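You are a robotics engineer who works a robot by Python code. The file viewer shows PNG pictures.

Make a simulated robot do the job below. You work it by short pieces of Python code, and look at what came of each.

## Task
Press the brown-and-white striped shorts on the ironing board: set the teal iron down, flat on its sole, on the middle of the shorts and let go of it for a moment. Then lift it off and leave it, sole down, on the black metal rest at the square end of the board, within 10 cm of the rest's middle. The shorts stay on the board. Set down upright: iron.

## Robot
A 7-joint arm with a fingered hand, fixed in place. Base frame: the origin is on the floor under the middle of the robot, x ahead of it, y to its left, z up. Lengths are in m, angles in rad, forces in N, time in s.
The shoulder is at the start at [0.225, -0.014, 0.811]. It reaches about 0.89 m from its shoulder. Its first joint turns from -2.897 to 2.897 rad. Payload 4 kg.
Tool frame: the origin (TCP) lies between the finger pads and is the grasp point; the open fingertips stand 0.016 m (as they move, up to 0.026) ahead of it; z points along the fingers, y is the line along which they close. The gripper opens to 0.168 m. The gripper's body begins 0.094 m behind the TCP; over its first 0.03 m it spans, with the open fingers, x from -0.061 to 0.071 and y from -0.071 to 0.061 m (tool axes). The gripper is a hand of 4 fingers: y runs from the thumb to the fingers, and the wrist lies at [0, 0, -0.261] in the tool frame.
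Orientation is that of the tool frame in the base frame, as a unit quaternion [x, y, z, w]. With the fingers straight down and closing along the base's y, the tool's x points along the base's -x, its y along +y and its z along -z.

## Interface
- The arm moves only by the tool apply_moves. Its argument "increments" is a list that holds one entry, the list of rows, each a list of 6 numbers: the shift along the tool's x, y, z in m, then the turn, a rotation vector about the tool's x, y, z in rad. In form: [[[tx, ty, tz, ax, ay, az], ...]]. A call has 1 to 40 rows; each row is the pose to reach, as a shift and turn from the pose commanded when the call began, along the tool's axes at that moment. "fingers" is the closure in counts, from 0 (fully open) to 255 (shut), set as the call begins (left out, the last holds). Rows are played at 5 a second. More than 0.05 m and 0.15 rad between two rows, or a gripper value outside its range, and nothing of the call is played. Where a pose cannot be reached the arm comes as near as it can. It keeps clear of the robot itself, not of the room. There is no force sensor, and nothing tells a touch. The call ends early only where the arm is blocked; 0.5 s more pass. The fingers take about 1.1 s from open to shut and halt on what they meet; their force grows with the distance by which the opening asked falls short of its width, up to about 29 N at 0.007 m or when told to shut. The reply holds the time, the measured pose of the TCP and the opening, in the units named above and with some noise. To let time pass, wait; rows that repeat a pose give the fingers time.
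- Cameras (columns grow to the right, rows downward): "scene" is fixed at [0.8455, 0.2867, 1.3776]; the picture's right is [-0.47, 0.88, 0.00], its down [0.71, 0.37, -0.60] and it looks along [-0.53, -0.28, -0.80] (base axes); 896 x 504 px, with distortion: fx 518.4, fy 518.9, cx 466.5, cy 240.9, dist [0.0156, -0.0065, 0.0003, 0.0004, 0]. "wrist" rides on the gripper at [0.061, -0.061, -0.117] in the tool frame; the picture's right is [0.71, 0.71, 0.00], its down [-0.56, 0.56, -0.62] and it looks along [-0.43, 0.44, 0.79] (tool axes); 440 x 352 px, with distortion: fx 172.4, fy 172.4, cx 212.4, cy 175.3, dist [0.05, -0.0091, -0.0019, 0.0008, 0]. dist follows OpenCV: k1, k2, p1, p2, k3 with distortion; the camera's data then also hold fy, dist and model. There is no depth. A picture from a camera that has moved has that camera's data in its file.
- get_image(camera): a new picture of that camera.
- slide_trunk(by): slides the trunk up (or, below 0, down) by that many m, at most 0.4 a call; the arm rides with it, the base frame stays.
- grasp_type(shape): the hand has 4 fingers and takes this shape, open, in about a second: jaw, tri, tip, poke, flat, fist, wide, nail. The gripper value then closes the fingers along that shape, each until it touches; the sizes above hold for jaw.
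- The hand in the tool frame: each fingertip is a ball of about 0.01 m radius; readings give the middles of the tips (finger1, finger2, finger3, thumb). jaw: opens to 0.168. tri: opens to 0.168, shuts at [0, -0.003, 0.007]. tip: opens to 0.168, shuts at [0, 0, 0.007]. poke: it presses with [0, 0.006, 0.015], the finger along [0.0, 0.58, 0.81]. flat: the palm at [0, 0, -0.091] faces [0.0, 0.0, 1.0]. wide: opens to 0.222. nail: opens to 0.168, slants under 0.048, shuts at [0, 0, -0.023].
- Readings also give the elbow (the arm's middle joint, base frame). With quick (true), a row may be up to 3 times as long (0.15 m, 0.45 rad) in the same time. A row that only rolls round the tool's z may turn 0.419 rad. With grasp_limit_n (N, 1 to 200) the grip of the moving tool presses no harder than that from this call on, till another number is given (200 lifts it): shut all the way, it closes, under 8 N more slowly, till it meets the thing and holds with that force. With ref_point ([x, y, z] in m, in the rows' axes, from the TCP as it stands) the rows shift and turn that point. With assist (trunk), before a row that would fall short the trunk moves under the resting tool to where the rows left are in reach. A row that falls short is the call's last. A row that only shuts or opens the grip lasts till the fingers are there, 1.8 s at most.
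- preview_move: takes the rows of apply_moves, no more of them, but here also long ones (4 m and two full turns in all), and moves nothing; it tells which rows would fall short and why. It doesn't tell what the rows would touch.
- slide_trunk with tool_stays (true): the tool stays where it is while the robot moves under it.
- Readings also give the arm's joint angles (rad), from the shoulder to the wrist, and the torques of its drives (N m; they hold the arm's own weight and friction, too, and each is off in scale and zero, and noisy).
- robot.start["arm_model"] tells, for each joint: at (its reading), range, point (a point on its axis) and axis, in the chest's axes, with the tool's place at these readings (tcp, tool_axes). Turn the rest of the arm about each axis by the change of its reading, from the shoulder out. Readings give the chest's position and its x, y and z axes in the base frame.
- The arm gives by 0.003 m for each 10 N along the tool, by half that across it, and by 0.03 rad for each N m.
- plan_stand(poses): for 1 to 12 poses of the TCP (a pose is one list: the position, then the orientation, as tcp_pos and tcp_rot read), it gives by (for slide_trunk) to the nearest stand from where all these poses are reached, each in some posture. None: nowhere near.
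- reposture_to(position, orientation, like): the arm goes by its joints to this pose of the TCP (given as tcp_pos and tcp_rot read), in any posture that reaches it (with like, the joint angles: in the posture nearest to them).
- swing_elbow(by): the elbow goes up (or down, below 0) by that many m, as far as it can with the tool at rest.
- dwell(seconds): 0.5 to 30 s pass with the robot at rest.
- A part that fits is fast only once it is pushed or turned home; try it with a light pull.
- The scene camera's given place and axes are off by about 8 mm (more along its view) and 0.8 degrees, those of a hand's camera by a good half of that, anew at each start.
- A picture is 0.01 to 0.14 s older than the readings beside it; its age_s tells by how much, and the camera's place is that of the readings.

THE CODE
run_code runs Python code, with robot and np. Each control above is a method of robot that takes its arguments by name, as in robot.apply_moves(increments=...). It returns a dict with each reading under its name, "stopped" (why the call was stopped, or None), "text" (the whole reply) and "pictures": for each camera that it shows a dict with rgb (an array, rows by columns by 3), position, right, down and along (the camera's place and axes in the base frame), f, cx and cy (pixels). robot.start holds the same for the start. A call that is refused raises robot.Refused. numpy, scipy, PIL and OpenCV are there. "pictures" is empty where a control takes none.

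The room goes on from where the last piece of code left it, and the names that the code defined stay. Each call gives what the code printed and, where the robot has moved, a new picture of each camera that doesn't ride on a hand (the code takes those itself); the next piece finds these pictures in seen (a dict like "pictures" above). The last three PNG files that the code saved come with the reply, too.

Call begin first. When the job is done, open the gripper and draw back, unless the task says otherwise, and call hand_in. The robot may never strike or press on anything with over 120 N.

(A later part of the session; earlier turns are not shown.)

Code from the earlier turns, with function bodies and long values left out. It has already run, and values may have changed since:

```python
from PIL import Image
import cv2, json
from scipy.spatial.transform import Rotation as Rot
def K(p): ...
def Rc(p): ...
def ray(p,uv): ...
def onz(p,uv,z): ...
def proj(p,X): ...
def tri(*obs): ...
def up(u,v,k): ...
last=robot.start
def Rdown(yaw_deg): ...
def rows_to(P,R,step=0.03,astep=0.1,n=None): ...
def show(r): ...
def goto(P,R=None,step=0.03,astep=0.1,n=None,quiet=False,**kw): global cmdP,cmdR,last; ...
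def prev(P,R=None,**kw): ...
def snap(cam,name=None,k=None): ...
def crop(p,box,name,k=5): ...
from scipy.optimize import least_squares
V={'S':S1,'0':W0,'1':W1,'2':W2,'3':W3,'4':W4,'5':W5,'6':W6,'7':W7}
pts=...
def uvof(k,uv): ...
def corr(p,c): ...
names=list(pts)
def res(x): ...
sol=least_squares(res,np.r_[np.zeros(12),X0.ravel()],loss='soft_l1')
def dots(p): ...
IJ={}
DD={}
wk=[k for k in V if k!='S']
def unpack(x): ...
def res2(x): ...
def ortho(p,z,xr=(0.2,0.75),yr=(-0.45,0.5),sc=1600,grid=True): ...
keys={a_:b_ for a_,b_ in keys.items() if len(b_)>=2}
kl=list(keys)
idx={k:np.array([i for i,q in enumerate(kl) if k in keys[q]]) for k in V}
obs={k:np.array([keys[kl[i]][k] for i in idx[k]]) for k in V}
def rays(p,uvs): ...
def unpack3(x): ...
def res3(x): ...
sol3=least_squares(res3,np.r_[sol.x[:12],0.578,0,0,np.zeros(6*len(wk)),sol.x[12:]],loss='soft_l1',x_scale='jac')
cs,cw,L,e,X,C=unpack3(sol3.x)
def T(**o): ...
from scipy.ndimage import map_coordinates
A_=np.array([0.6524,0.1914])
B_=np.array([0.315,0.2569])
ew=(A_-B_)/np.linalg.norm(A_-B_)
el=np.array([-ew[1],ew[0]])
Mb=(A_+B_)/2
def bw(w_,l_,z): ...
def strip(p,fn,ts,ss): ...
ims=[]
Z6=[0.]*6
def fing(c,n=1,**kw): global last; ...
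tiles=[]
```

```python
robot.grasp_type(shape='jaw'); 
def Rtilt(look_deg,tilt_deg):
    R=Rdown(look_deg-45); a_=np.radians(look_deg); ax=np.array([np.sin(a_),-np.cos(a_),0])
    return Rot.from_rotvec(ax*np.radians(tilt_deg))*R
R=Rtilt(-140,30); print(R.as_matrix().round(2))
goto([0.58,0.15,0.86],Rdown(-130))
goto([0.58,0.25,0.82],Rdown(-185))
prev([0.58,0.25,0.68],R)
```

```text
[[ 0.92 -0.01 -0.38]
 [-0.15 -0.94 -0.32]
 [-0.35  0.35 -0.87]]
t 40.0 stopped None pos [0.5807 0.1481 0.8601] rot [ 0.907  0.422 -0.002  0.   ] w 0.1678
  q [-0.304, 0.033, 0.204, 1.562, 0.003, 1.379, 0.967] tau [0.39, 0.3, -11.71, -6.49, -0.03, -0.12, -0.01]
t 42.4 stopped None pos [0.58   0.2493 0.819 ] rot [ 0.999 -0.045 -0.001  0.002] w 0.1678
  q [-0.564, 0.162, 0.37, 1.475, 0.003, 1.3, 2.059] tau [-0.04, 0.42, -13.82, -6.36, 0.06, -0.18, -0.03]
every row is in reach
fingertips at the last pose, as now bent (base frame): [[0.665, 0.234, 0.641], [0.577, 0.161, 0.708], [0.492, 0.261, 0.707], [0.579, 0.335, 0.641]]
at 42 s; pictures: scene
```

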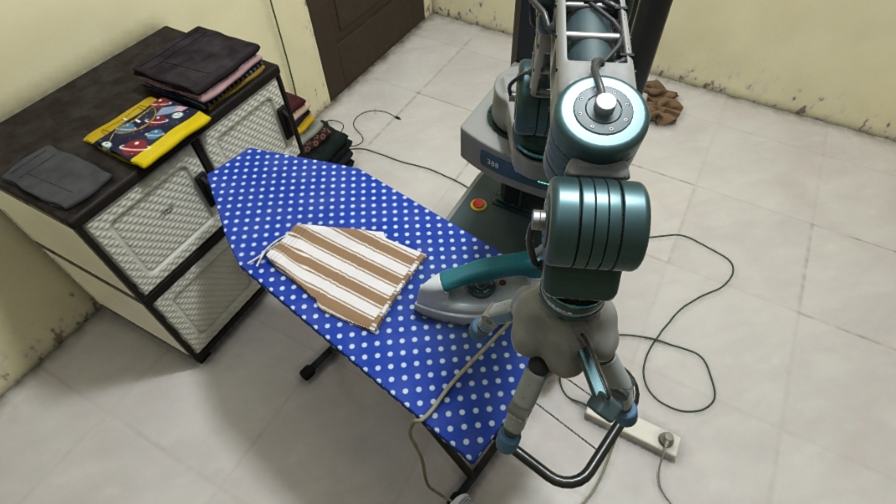

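```python
def csnap(cam,name=None,k=None):
    p=snap(cam,name,k); return corr(p,cs if cam=='scene' else cw)
R=Rtilt(-140,38)
r=prev([0.56,0.23,0.69],R)
if 'every row' in r['text']:
    goto([0.56,0.23,0.69],R,step=0.02,astep=0.07)
    robot.dwell(seconds=0.5)
    C['8']=csnap('wrist','w8.png')
    crop(C['8'],(110,100,330,260),'c8.png',7)
```

```text
every row is in reach
fingertips at the last pose, as now bent (base frame): [[0.64, 0.21, 0.644], [0.56, 0.144, 0.726], [0.475, 0.244, 0.725], [0.555, 0.311, 0.644]]
t 46.9 stopped None pos [0.562  0.2311 0.6907] rot [ 0.945 -0.043 -0.239  0.218] w 0.1678
  q [-0.253, -0.274, 1.304, 0.496, -0.243, 2.007, 2.442] tau [0.72, -0.22, -19.28, -5.64, -0.08, 0.75, -0.01]
at 47 s; pictures: scene, w8.png, c8.png
```

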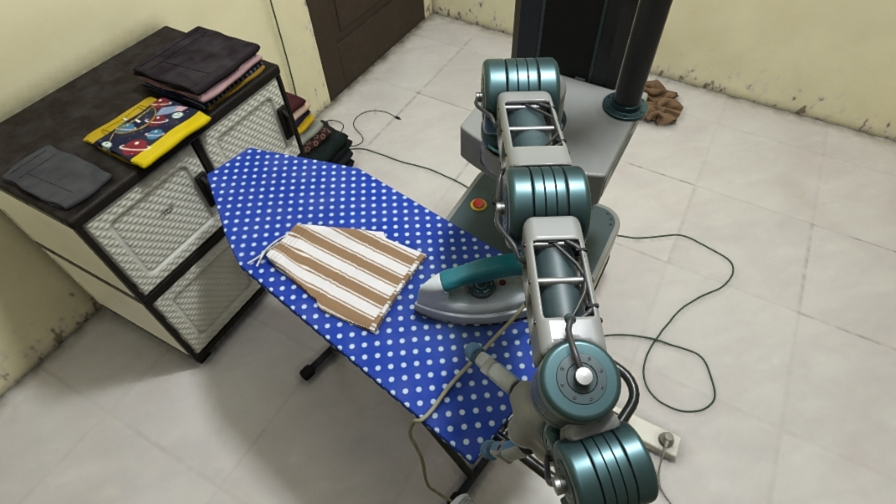

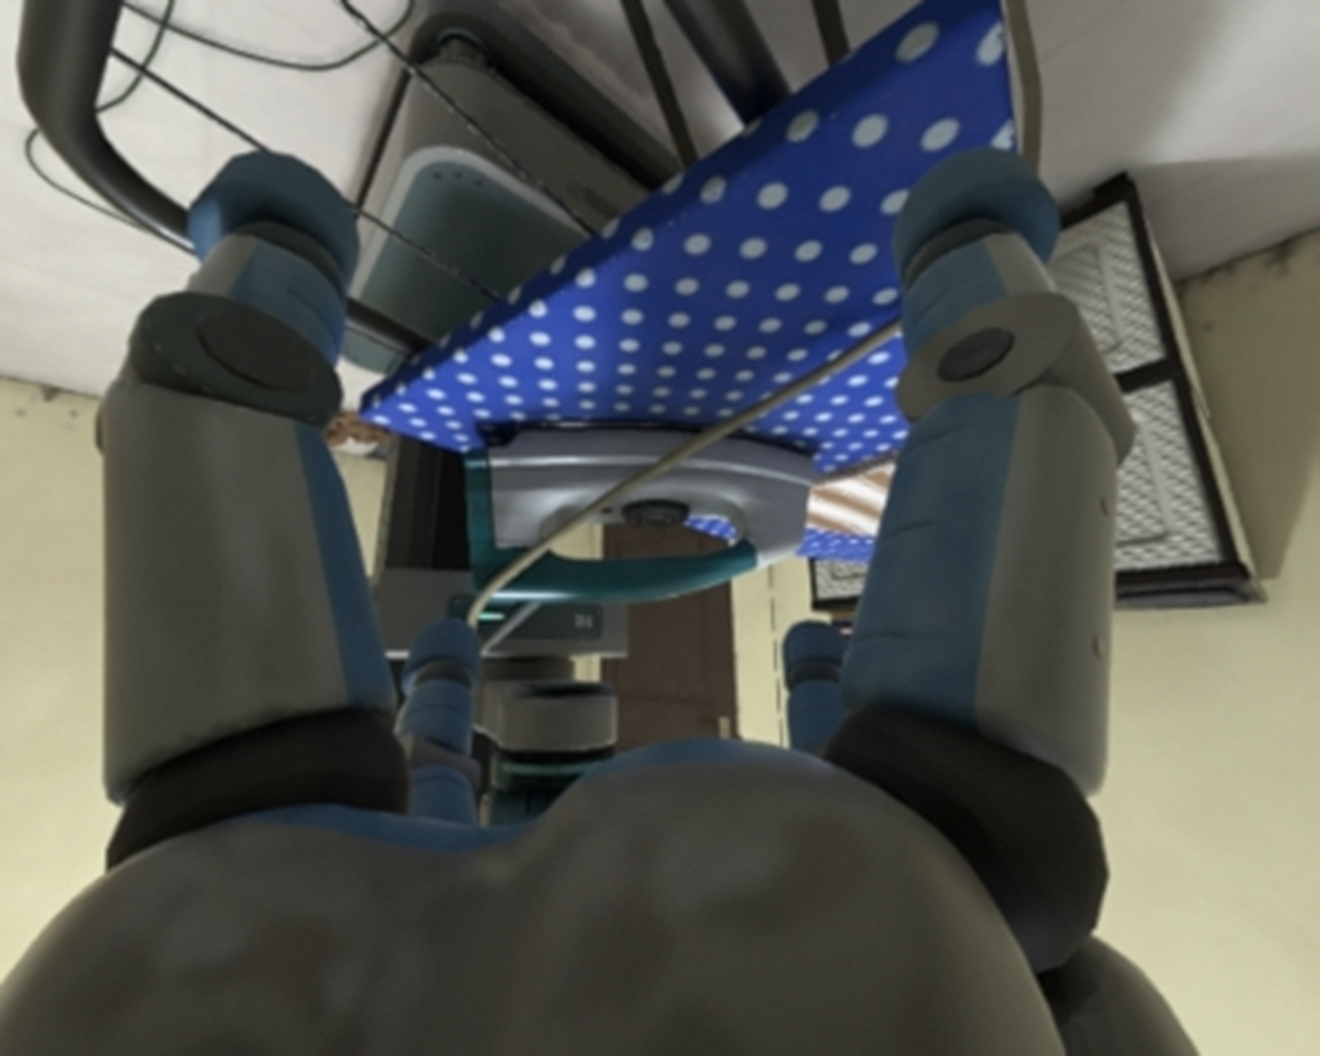

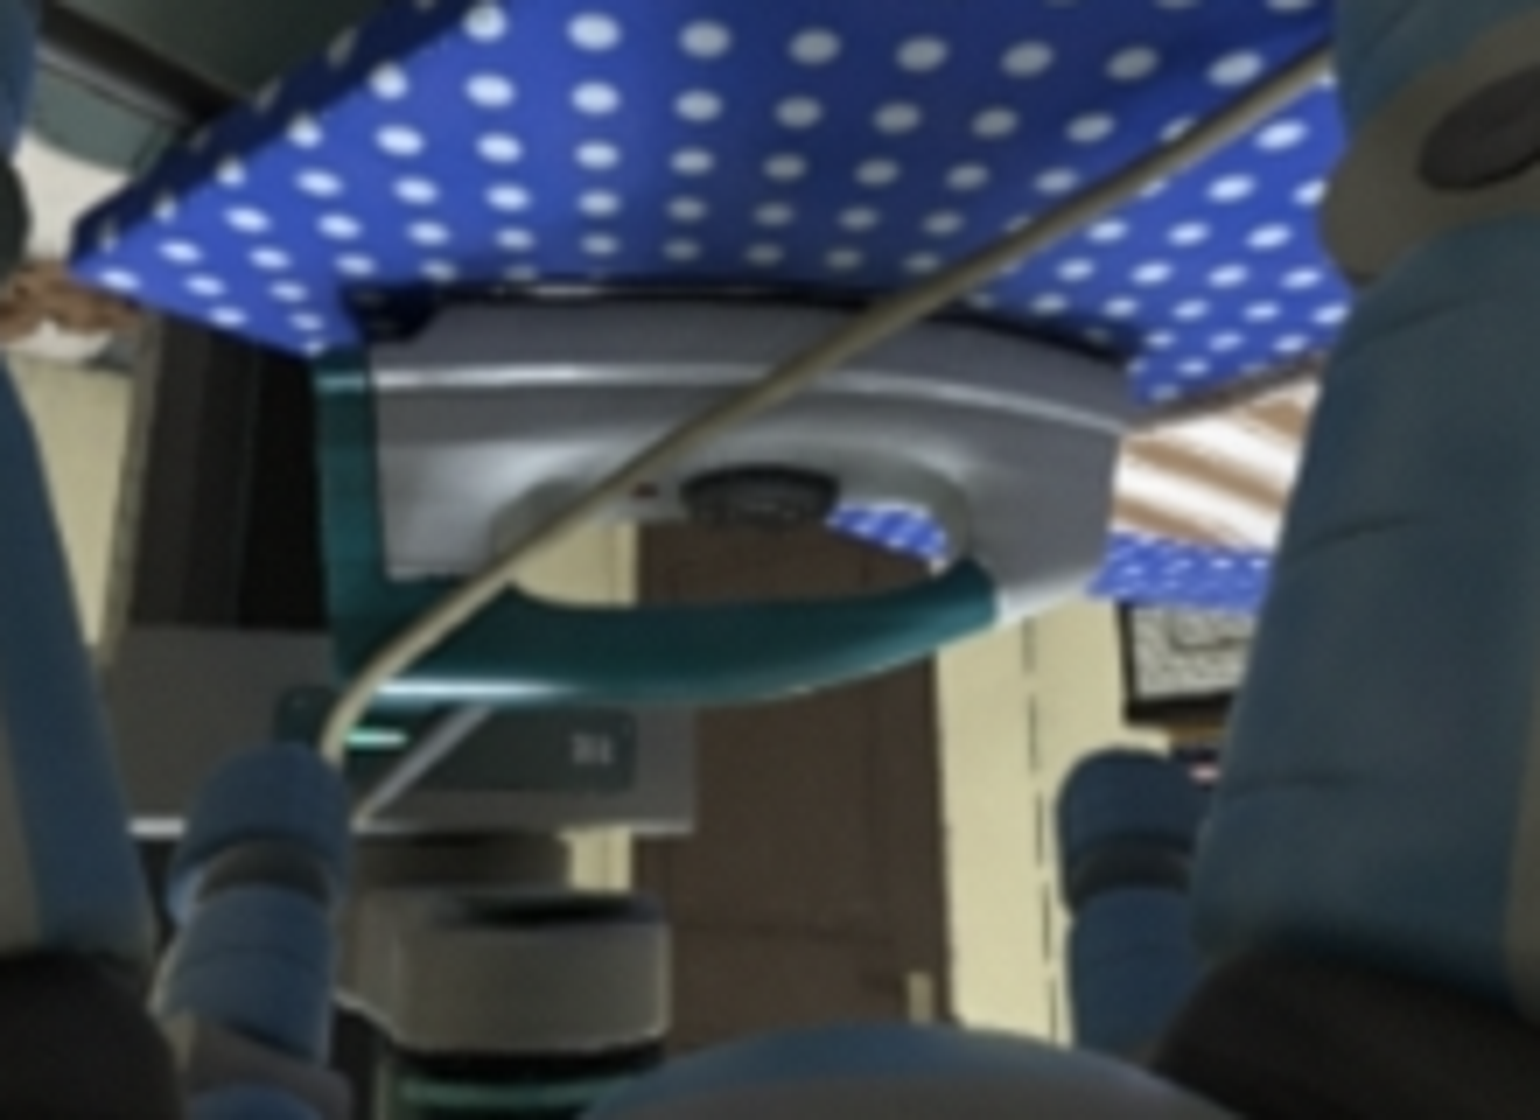

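```python
goto([0.57,0.24,0.83],Rdown(-150),step=0.02,astep=0.08)
goto([0.47,0.06,0.84],Rdown(-5),step=0.03,astep=0.12)
robot.dwell(seconds=0.5)
C['9']=csnap('wrist','w9.png')
I0=np.array([0.398,0.074]); ang=np.radians(-52.5)
def iw(s_,t,z): 
    ea=np.array([np.cos(ang),np.sin(ang)]);eb=np.array([-ea[1],ea[0]]); return np.r_[I0+ea*s_+eb*t,z]
def rect(p,fn,r1,r2,st=0.0004,g=0.02):
    ts=np.arange(r1[0],r1[1],st*np.sign(r1[1]-r1[0]));ss=np.arange(r2[0],r2[1],st*np.sign(r2[1]-r2[0]))
    o_=fn(0,0);da=fn(1,0)-o_;db=fn(0,1)-o_
    P=(o_+ts[:,None,None]*da+ss[None,:,None]*db).reshape(-1,3)
    Xc=(P-p['position'])@Rc(p); n=Xc[:,:2]/Xc[:,2:]; q=(n**2).sum(1); k1,k2,p1,p2,k3=p['dist']; f=1+k1*q+k2*q**2
    u=(n[:,0]*f+2*p1*n[:,0]*n[:,1]+p2*(q+2*n[:,0]**2))*p['f']+p['cx']; v=(n[:,1]*f+p1*(q+2*n[:,1]**2)+2*p2*n[:,0]*n[:,1])*p['fy']+p['cy']
    u[(Xc[:,2]<=0)|(q>4)]=-10
    im=cv2.remap(p['rgb'],u.reshape(len(ts),-1).astype('f4'),v.reshape(len(ts),-1).astype('f4'),cv2.INTER_CUBIC)
    ov=im.copy()
    for t in np.arange(np.ceil(min(r1)/g)*g,max(r1),g):
        y=int(round(abs(t-r1[0])/st));cv2.line(ov,(0,y),(im.shape[1],y),(255,255,0),1)
    for t in np.arange(np.ceil(min(r2)/g)*g,max(r2),g):
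        x=int(round(abs(t-r2[0])/st));cv2.line(ov,(x,0),(x,im.shape[0]),(255,255,0),1)
    im=cv2.addWeighted(im,0.6,ov,0.4,0)
    for t in np.arange(np.ceil(min(r1)/g)*g,max(r1),g): cv2.putText(im,'%d'%round(t*1000),(0,int(abs(t-r1[0])/st)-2),0,0.45,(255,60,60),1)
    for t in np.arange(np.ceil(min(r2)/g)*g,max(r2),g): cv2.putText(im,'%d'%round(t*1000),(int(abs(t-r2[0])/st)+2,12),0,0.45,(255,60,60),1)
    return im
ims=[rect(C[k],lambda t,s_:iw(s_,t,0.672),(0.07,-0.07),(-0.16,0.15)) for k in ['0','3','9','1']]
ims2=[rect(C[k],lambda z,s_:iw(s_,0,z),(0.71,0.57),(-0.16,0.15)) for k in ['8','S']]
Image.fromarray(np.vstack([np.hstack(ims[:2]),np.hstack(ims[2:]),np.hstack(ims2)])).save('o.png')
```

```text
t 50.2 stopped None pos [0.5705 0.2395 0.8306] rot [0.966 0.258 0.001 0.   ] w 0.1678
  q [0.449, -1.054, 0.77, 0.798, -0.77, 1.571, 2.423] tau [-0.14, -0.52, -17.17, -6.51, 0.12, -0.1, -0.02]
t 55.1 stopped None pos [0.4693 0.0602 0.8393] rot [ 0.042  0.999 -0.001  0.   ] w 0.1678
  q [1.157, -1.524, 0.602, 0.97, -1.482, 1.569, 0.363] tau [0.1, 0.58, -14.97, -5.29, 0.11, 0.06, -0.05]
at 56 s; pictures: scene, w9.png, o.png
```

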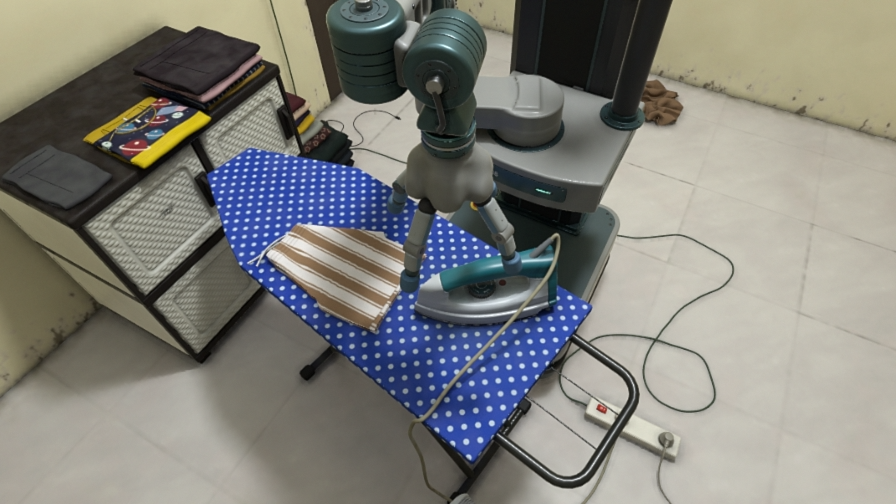

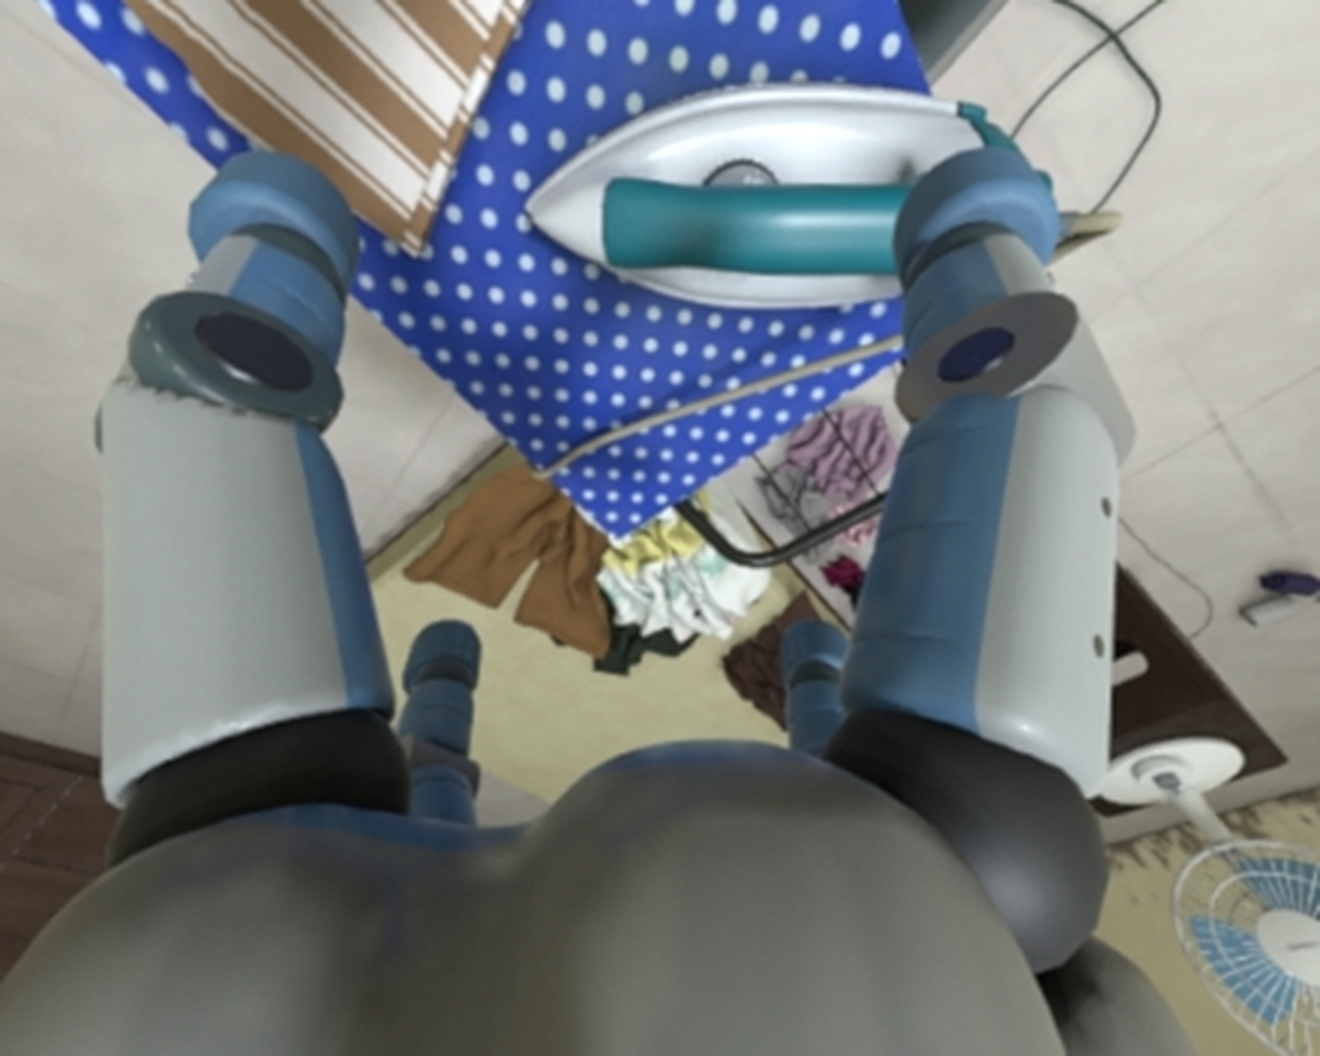

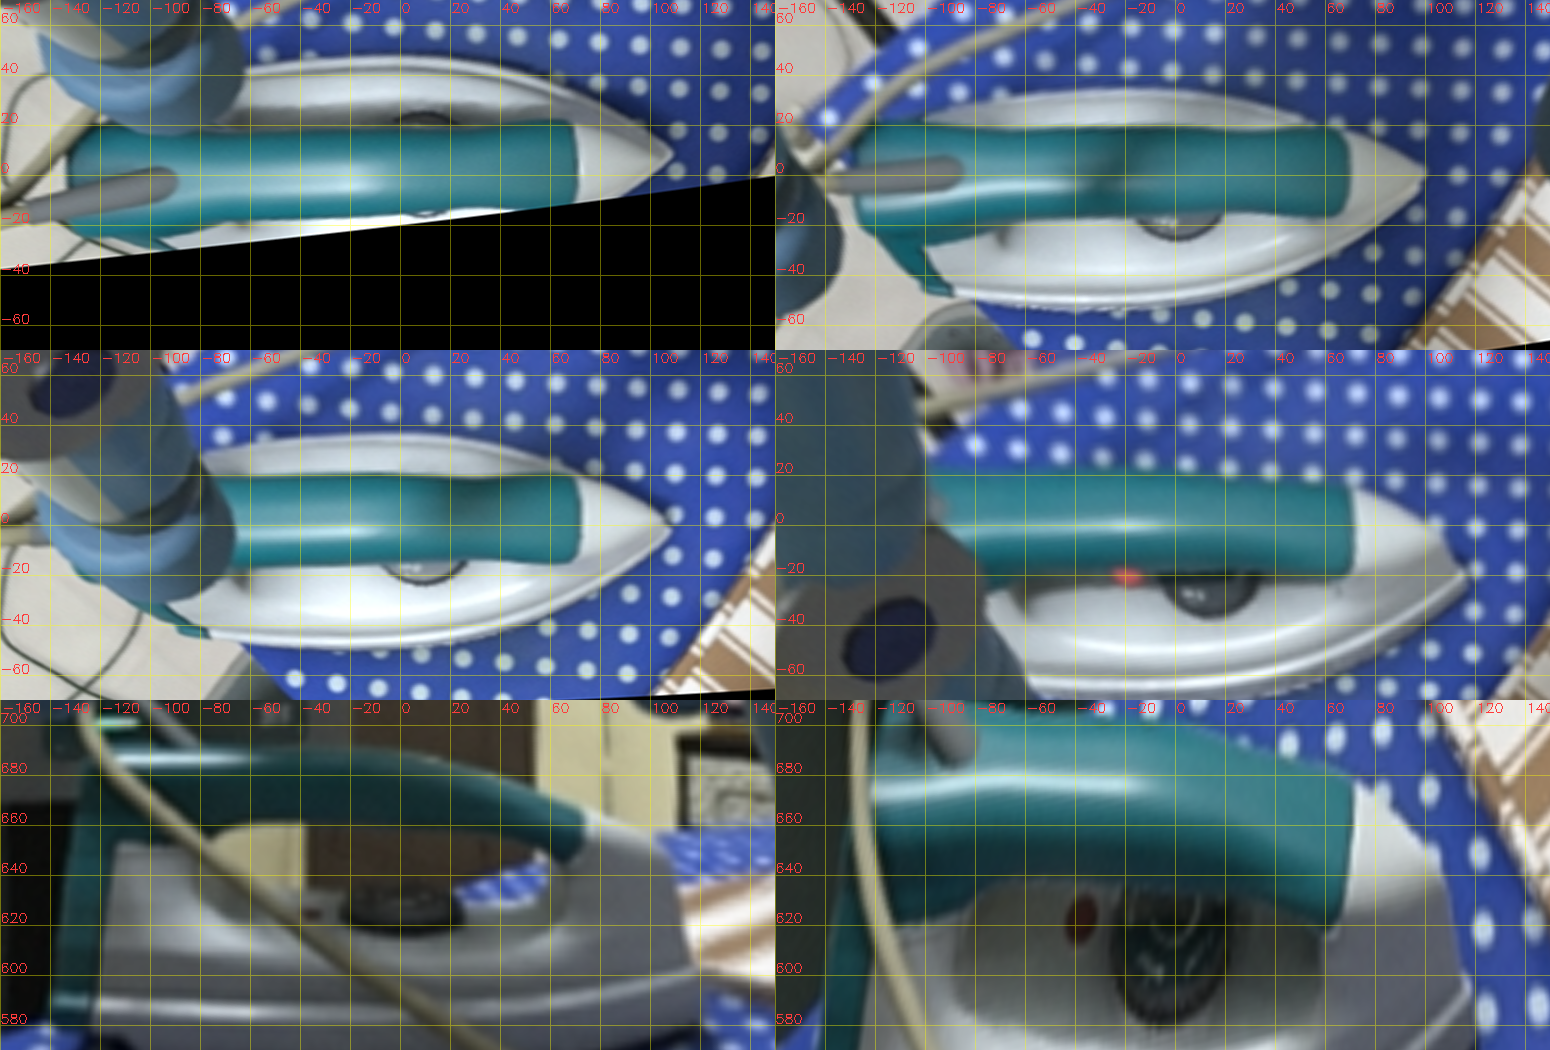

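```python
print(last['text'])
ang=np.radians(-51.7); I0=I0+np.array([np.sin(np.radians(52.5)),np.cos(np.radians(52.5))])*0.002
goto([0.49,0.06,0.90],Rdown(-6.7))
r=robot.reposture_to(position=[0.49,0.06,0.90],orientation=list(map(float,Rdown(-6.7).as_quat())),like=[0.1,-0.4,-0.1,1.9,0,1.35,-1.15])
print(r['text']); cmdP=np.array([0.49,0.06,0.90]);cmdR=Rdown(-6.7)
```

```text
t: 55.1
tcp_pos: [0.4693, 0.0602, 0.8393]
tcp_rot: [0.042, 0.999, -0.001, 0.0]
width: 0.1678
shape: jaw
fingertips: [[0.0947, 0.0002, 0.0069], [0.0002, 0.0928, 0.0055], [-0.0932, 0.0002, 0.0068], [0.0001, -0.0935, 0.0068]]
joint angles: [1.157, -1.524, 0.602, 0.97, -1.482, 1.569, 0.363]
joint torques: [0.1, 0.58, -14.97, -5.29, 0.11, 0.06, -0.05]
elbow: [0.2927, -0.0862, 1.065]
joints allow a turn about the tool's z of: [5.236, -3.316]
trunk travel left (down, up): [-0.375, 0.215]
chest position: [0.0005, 0.0008, 0.8688]
chest axes: [[1.0, 0.0, 0.0], [0.0, 1.0, -0.0001], [0.0, 0.0001, 1.0]]
t 56.7 stopped None pos [0.4897 0.0592 0.8985] rot [ 0.058  0.998  0.002 -0.001] w 0.1678
  q [0.581, -0.862, 0.126, 1.447, -0.991, 1.567, -0.182] tau [0.29, 0.16, -9.79, -6.26, 0.03, 0.04, -0.05]
t: 58.4
tcp_pos: [0.4897, 0.0603, 0.8992]
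tcp_rot: [0.059, 0.998, 0.002, 0.0]
width: 0.1678
shape: jaw
fingertips: [[0.0947, 0.0002, 0.0069], [0.0002, 0.0928, 0.0055], [-0.0932, 0.0002, 0.0068], [0.0001, -0.0935, 0.0068]]
joint angles: [0.234, -0.553, -0.141, 1.742, -0.108, 1.539, -1.028]
joint torques: [-0.05, -0.47, -6.72, -6.95, 0.05, 0.06, -0.08]
elbow: [0.2197, -0.0368, 1.1301]
trunk travel left (down, up): [-0.353, 0.237]
chest position: [0.0006, 0.0006, 0.8684]
chest axes: [[1.0, 0.0, -0.0001], [0.0, 1.0, 0.0001], [0.0001, -0.0001, 1.0]]
at 58 s; pictures: scene
```

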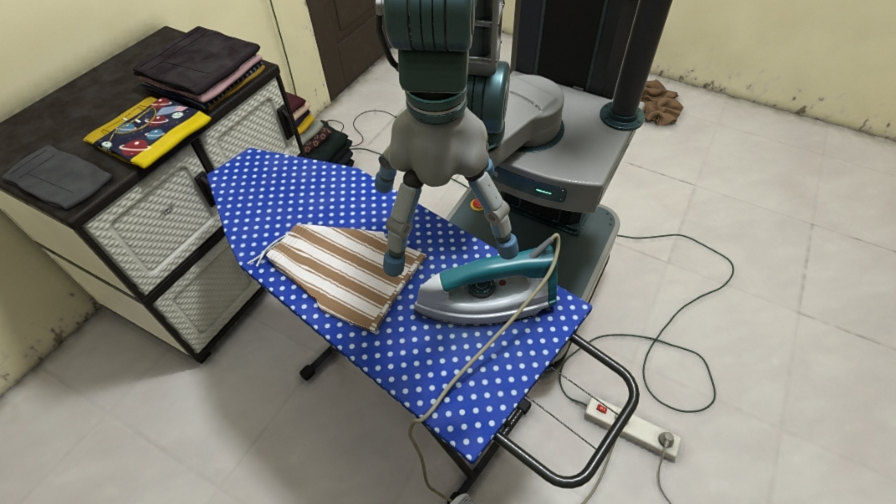

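```python
poly=np.array([onz(C['S'],up(*uv,2),0.584) for uv in [(595,449),(660,452),(768,464),(768,473),(852,512),(754,665),(636,614),(632,598),(570,553),(532,511)]])
m=cv2.moments(poly[:,:2].astype('f4')*1000); SC=np.array([m['m10'],m['m01']])/m['m00']/1000
print(poly.round(3),SC,(poly.min(0)+poly.max(0))/2)
G=iw(-0.018,0,0.657); RG=Rdown(-6.7); print(G)
def pose(P,R): return list(map(float,np.r_[P,R.as_quat()]))
print(robot.plan_stand(poses=[pose(G,RG),pose([SC[0],SC[1],0.66],Rdown(-40)),pose(bw(0,0.08,0.63),Rdown(20)),pose(G+[0,0,0.1],RG)]))
goto(G+[0,0,0.12],RG,fingers=110)
print(last['fingertips'])
prev(G)
goto(G+[0,0,0.06],RG,step=0.015)
robot.dwell(seconds=0.5)
C['10']=csnap('wrist','w.png')
Sx=csnap('scene');crop(Sx,(370,130,620,380),'c.png',5)
```

```text
[[ 0.418 -0.328  0.584]
 [ 0.391 -0.268  0.584]
 [ 0.353 -0.164  0.584]
 [ 0.363 -0.158  0.584]
 [ 0.365 -0.06   0.584]
 [ 0.545 -0.051  0.584]
 [ 0.552 -0.171  0.584]
 [ 0.541 -0.185  0.584]
 [ 0.529 -0.266  0.584]
 [ 0.508 -0.33   0.584]] [ 0.45679839 -0.17921962] [ 0.45254894 -0.19041798  0.584     ]
[0.38843068 0.0893435  0.657     ]
{'stopped': None, 'text': 'by: 0.0', 'by': 0.0, 'pictures': {}}
t 60.1 stopped None pos [0.3892 0.0901 0.777 ] rot [ 0.058  0.998 -0.001  0.002] w 0.0934
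  q [0.145, -0.756, -0.426, 2.419, 0.007, 1.148, -0.852] tau [0.68, 0.31, -2.75, -6.69, 0.01, 0.04, -0.01]
[[0.0569, -0.0007, 0.0066], [0.0006, 0.0564, 0.0074], [-0.0564, -0.0014, 0.0066], [-0.0009, -0.0561, 0.007]]
every row is in reach
fingertips at the last pose, as now bent (base frame): [[0.332, 0.096, 0.65], [0.395, 0.145, 0.65], [0.444, 0.083, 0.65], [0.382, 0.034, 0.65]]
t 61.5 stopped None pos [0.3883 0.0893 0.7164] rot [ 0.058  0.998 -0.001  0.001] w 0.0951
  q [0.258, -0.923, -0.253, 2.512, 0.003, 0.885, -0.792] tau [0.22, 0.5, -4.9, -5.55, 0.01, -0.01, -0.04]
at 62 s; pictures: scene, w.png, c.png
```

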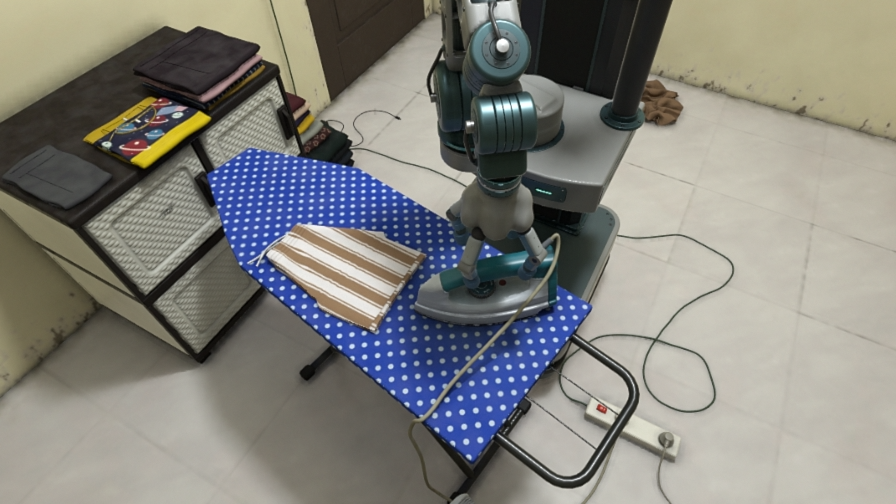

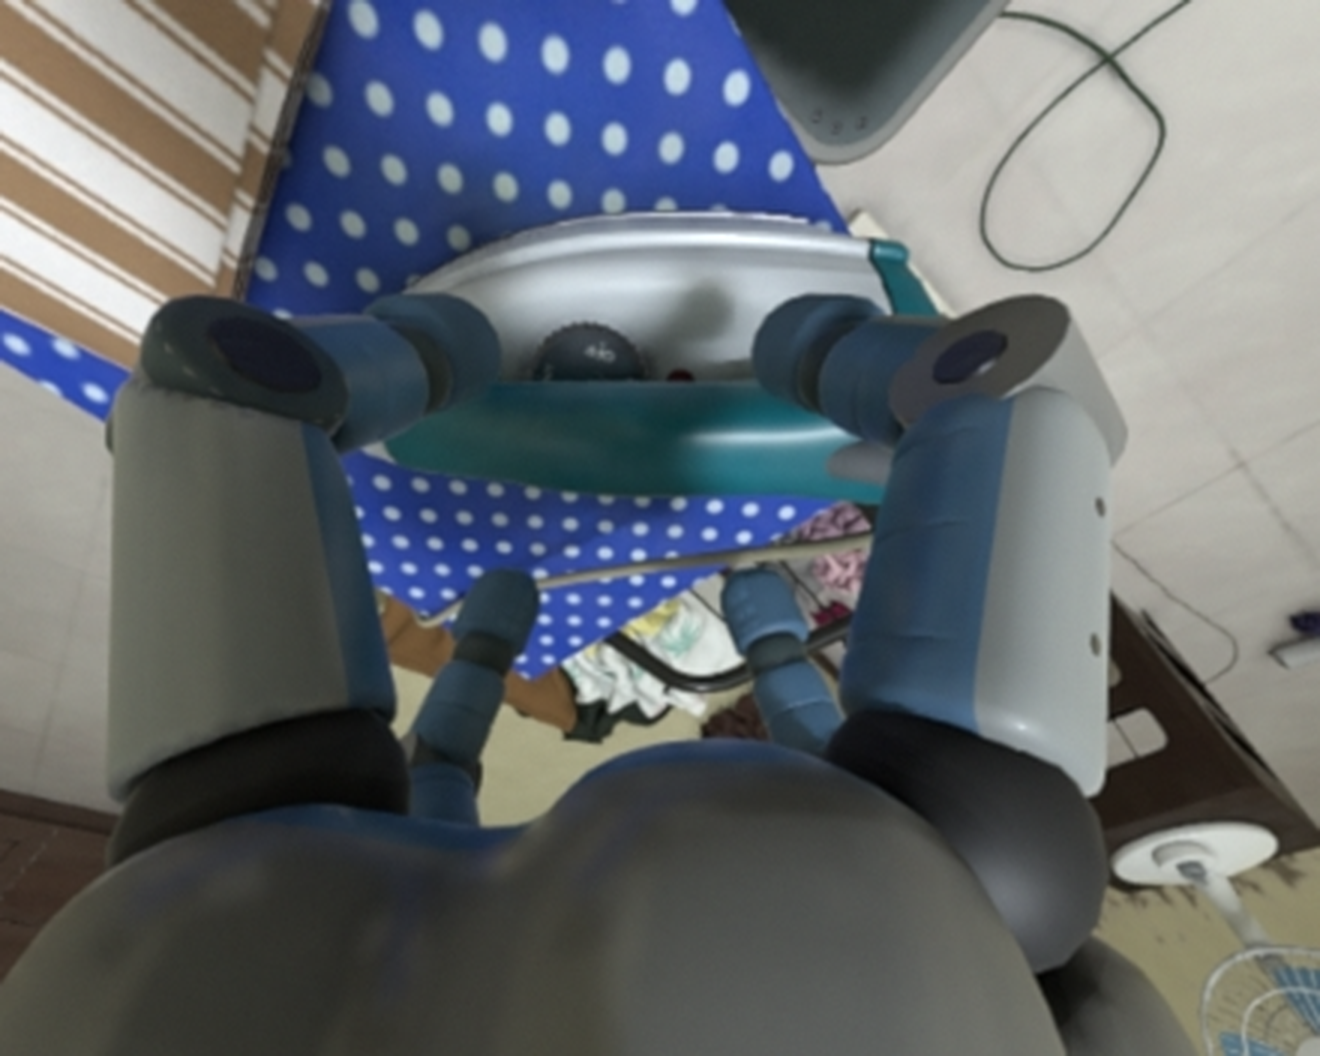

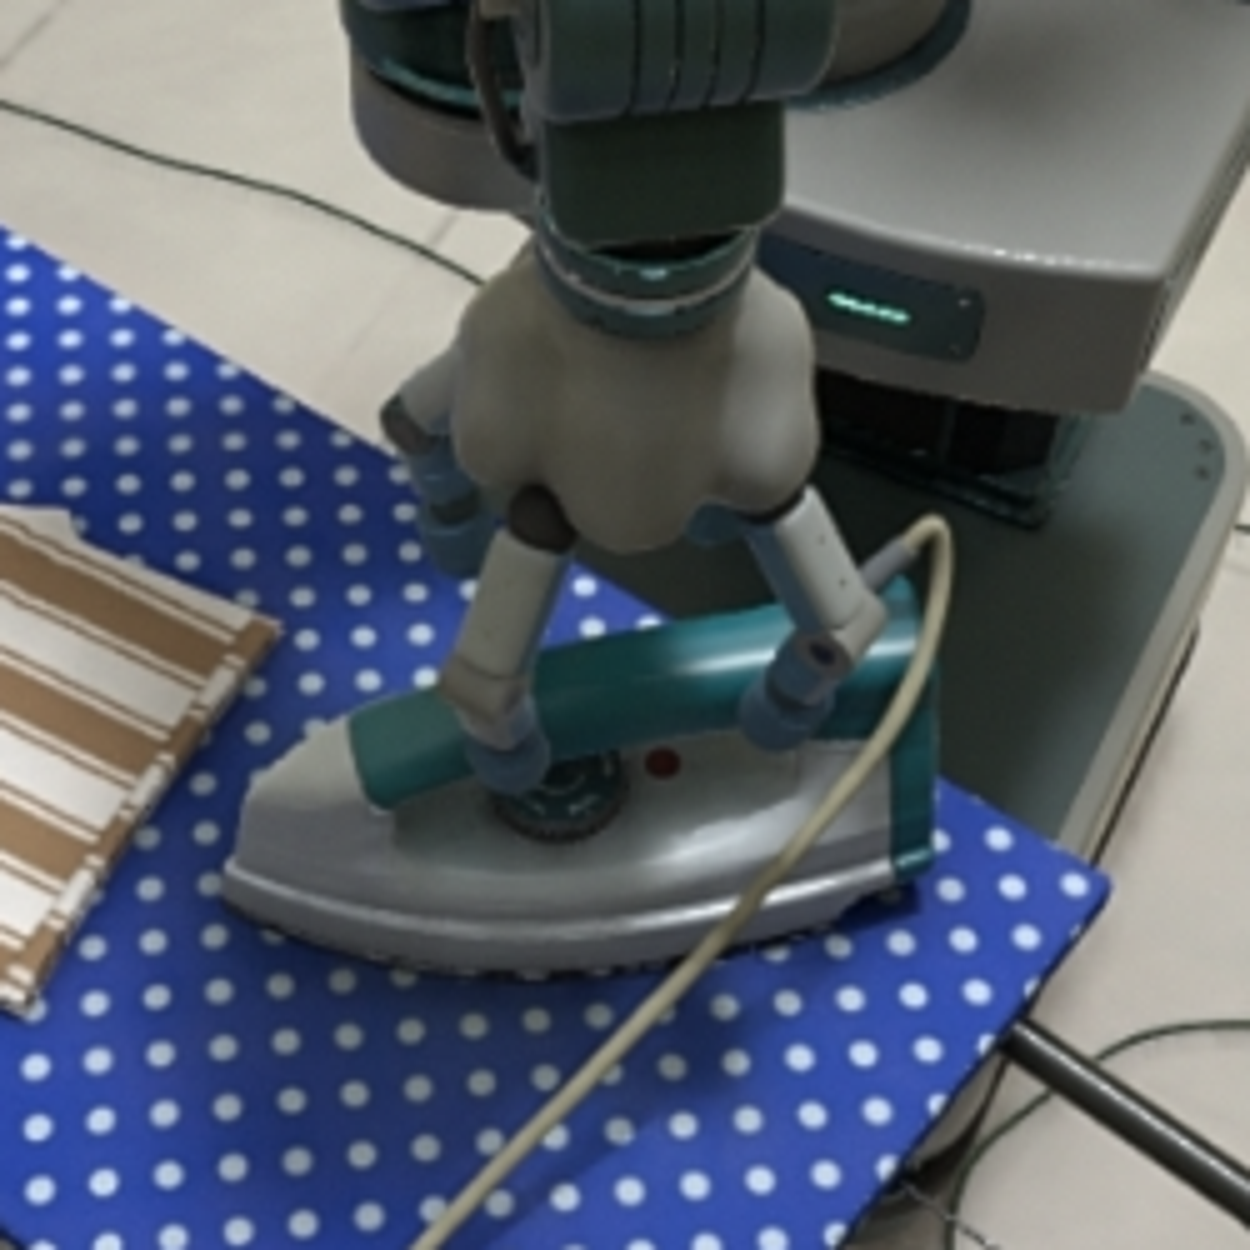

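```python
Image.fromarray(np.vstack([rect(C['10'],lambda t,s_:iw(s_,t,0.673),(0.07,-0.07),(-0.16,0.15)),rect(C['9'],lambda t,s_:iw(s_,t,0.673),(0.07,-0.07),(-0.16,0.15))])).save('o.png')
goto(G+[0,0,0.025],RG,step=0.01); print(last['fingertips'])
goto(G+[0,0,0.001],RG,step=0.006); print(last['fingertips'])
robot.dwell(seconds=0.5)
C['11']=csnap('wrist','w.png')
Sx=csnap('scene');crop(Sx,(390,180,590,350),'c.png',6)
```

```text
t 63.1 stopped None pos [0.3879 0.0893 0.6818] rot [ 0.058  0.998 -0.002  0.001] w 0.0951
  q [0.339, -1.038, -0.112, 2.527, 0.002, 0.726, -0.757] tau [0.33, 0.25, -6.19, -4.82, 0.03, -0.02, -0.02]
[[0.0569, -0.0007, 0.0066], [-0.0002, 0.0564, 0.0068], [-0.0569, 0.0001, 0.0077], [-0.0005, -0.0575, 0.0058]]
t 64.5 stopped None pos [0.3876 0.0902 0.6573] rot [ 0.058  0.998 -0.001  0.001] w 0.0951
  q [0.442, -1.182, 0.024, 2.489, 0.002, 0.627, -0.717] tau [0.52, 0.17, -7.26, -4.38, -0.03, -0.12, -0.08]
[[0.0569, -0.0007, 0.0066], [-0.0002, 0.0564, 0.0068], [-0.0569, 0.0001, 0.0077], [-0.0005, -0.0575, 0.0058]]
at 65 s; pictures: scene, o.png, w.png, c.png
```

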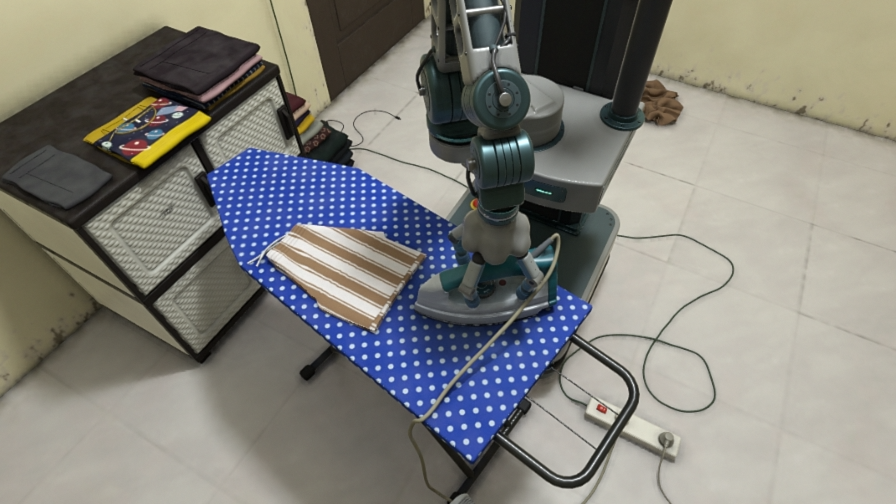

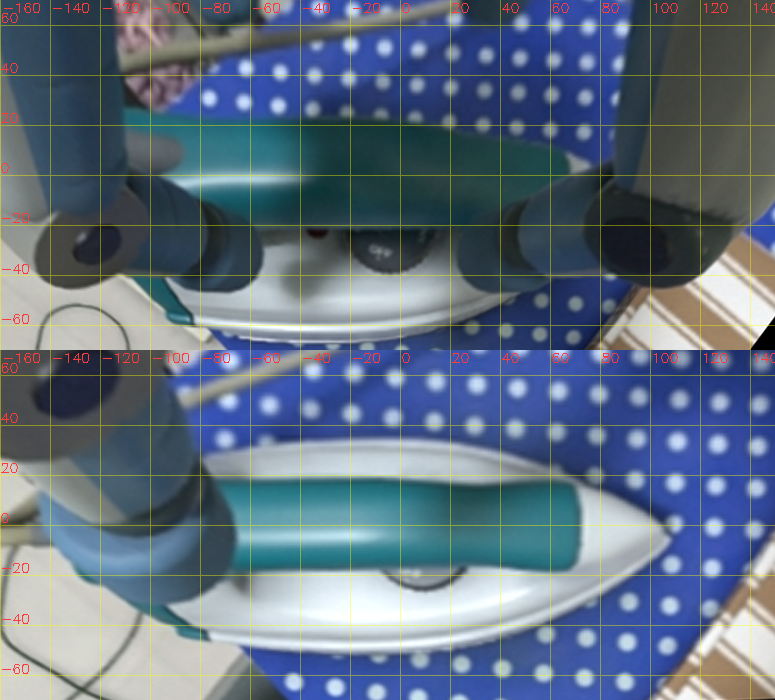

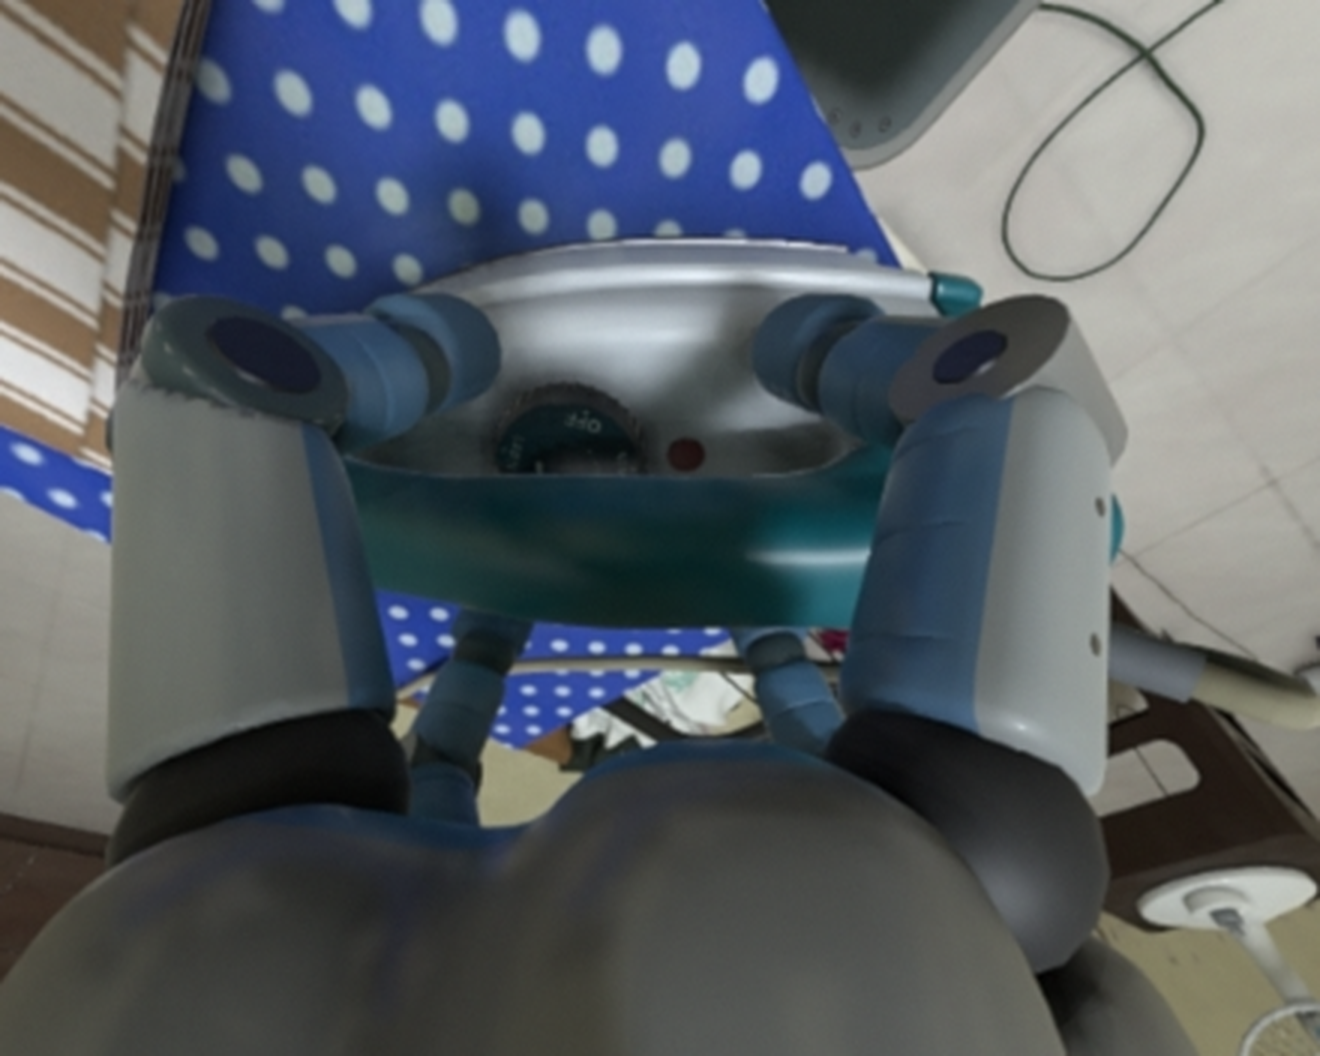

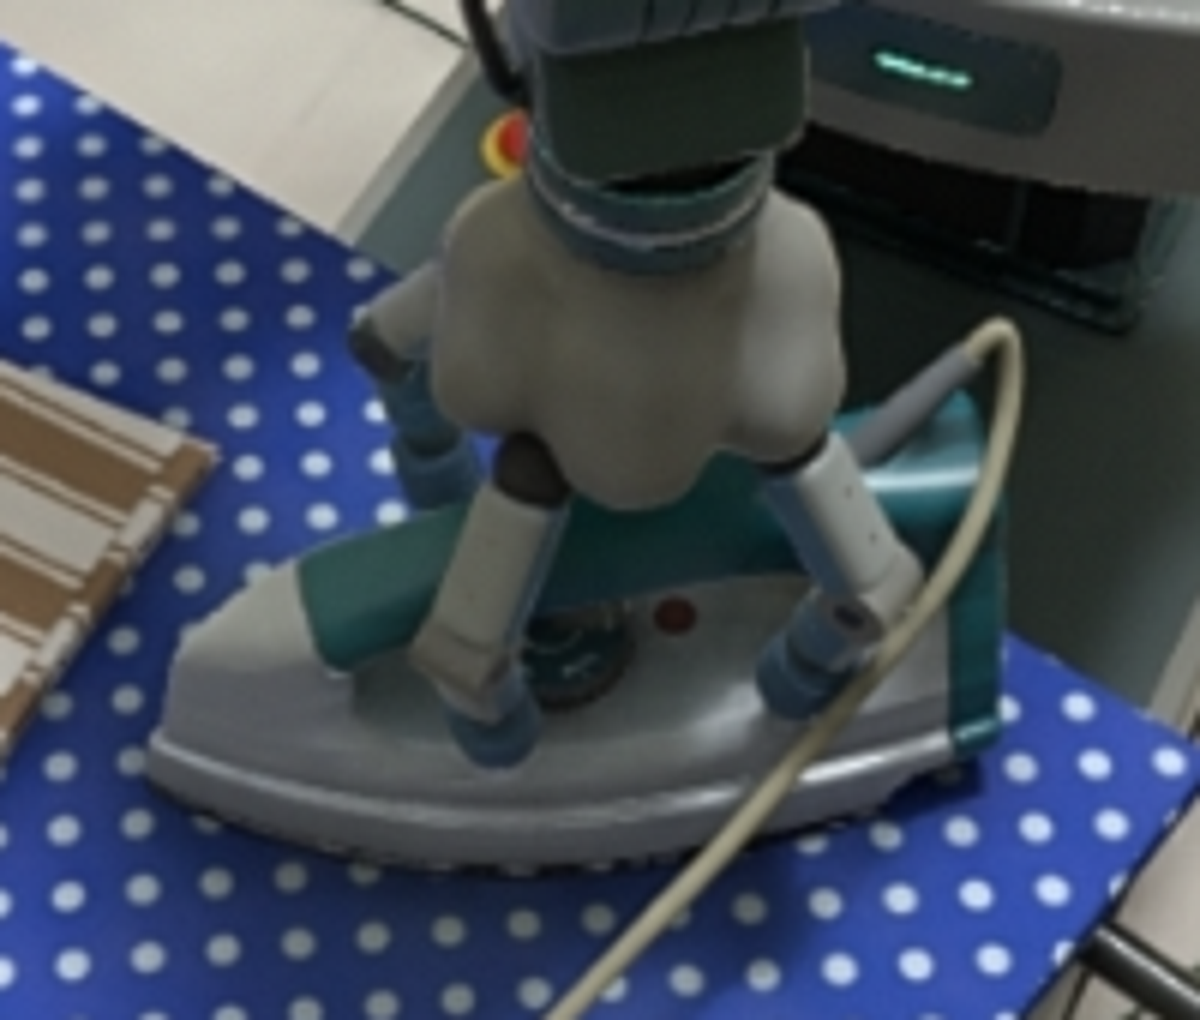

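```python
for c in (160,185,200,215):
    r=fing(c,2); print('   ',r['tcp_pos'],r['joint torques'])
C['12']=csnap('wrist','w.png')
Sx=csnap('scene');crop(Sx,(390,180,590,350),'c.png',6)
```

```text
cmd 160 w 0.0593 [[0.0365, -0.0003, 0.0053], [0.0004, 0.0369, 0.0057], [-0.0366, -0.0003, 0.0064], [-0.0006, -0.0368, 0.0062]] None
    [0.3876, 0.0901, 0.6573] [0.2, 0.05, -7.06, -4.61, 0.08, -0.04, -0.05]
cmd 185 w 0.0453 [[0.0334, 0.0004, 0.0075], [0.0005, 0.032, 0.0073], [-0.0321, -0.0007, 0.0066], [-0.0003, -0.0331, 0.0073]] None
    [0.3876, 0.0901, 0.6573] [0.21, -0.17, -7.35, -4.46, 0.08, -0.04, -0.03]
cmd 200 w 0.0348 [[0.0311, 0.0, 0.008], [-0.0002, 0.0312, 0.0074], [-0.0298, 0.0004, 0.0078], [0.0002, -0.0296, 0.0077]] None
    [0.3877, 0.0902, 0.6575] [0.14, -0.09, -7.18, -4.82, 0.16, -0.01, -0.02]
cmd 215 w 0.0311 [[0.0091, -0.0005, -0.0004], [0.0001, 0.0096, -0.0012], [-0.01, 0.0004, -0.001], [-0.0003, -0.013, -0.0001]] None
    [0.3881, 0.0902, 0.6558] [0.58, 0.3, -8.84, -6.41, -0.2, 0.0, -0.1]
at 70 s; pictures: scene, w.png, c.png
```

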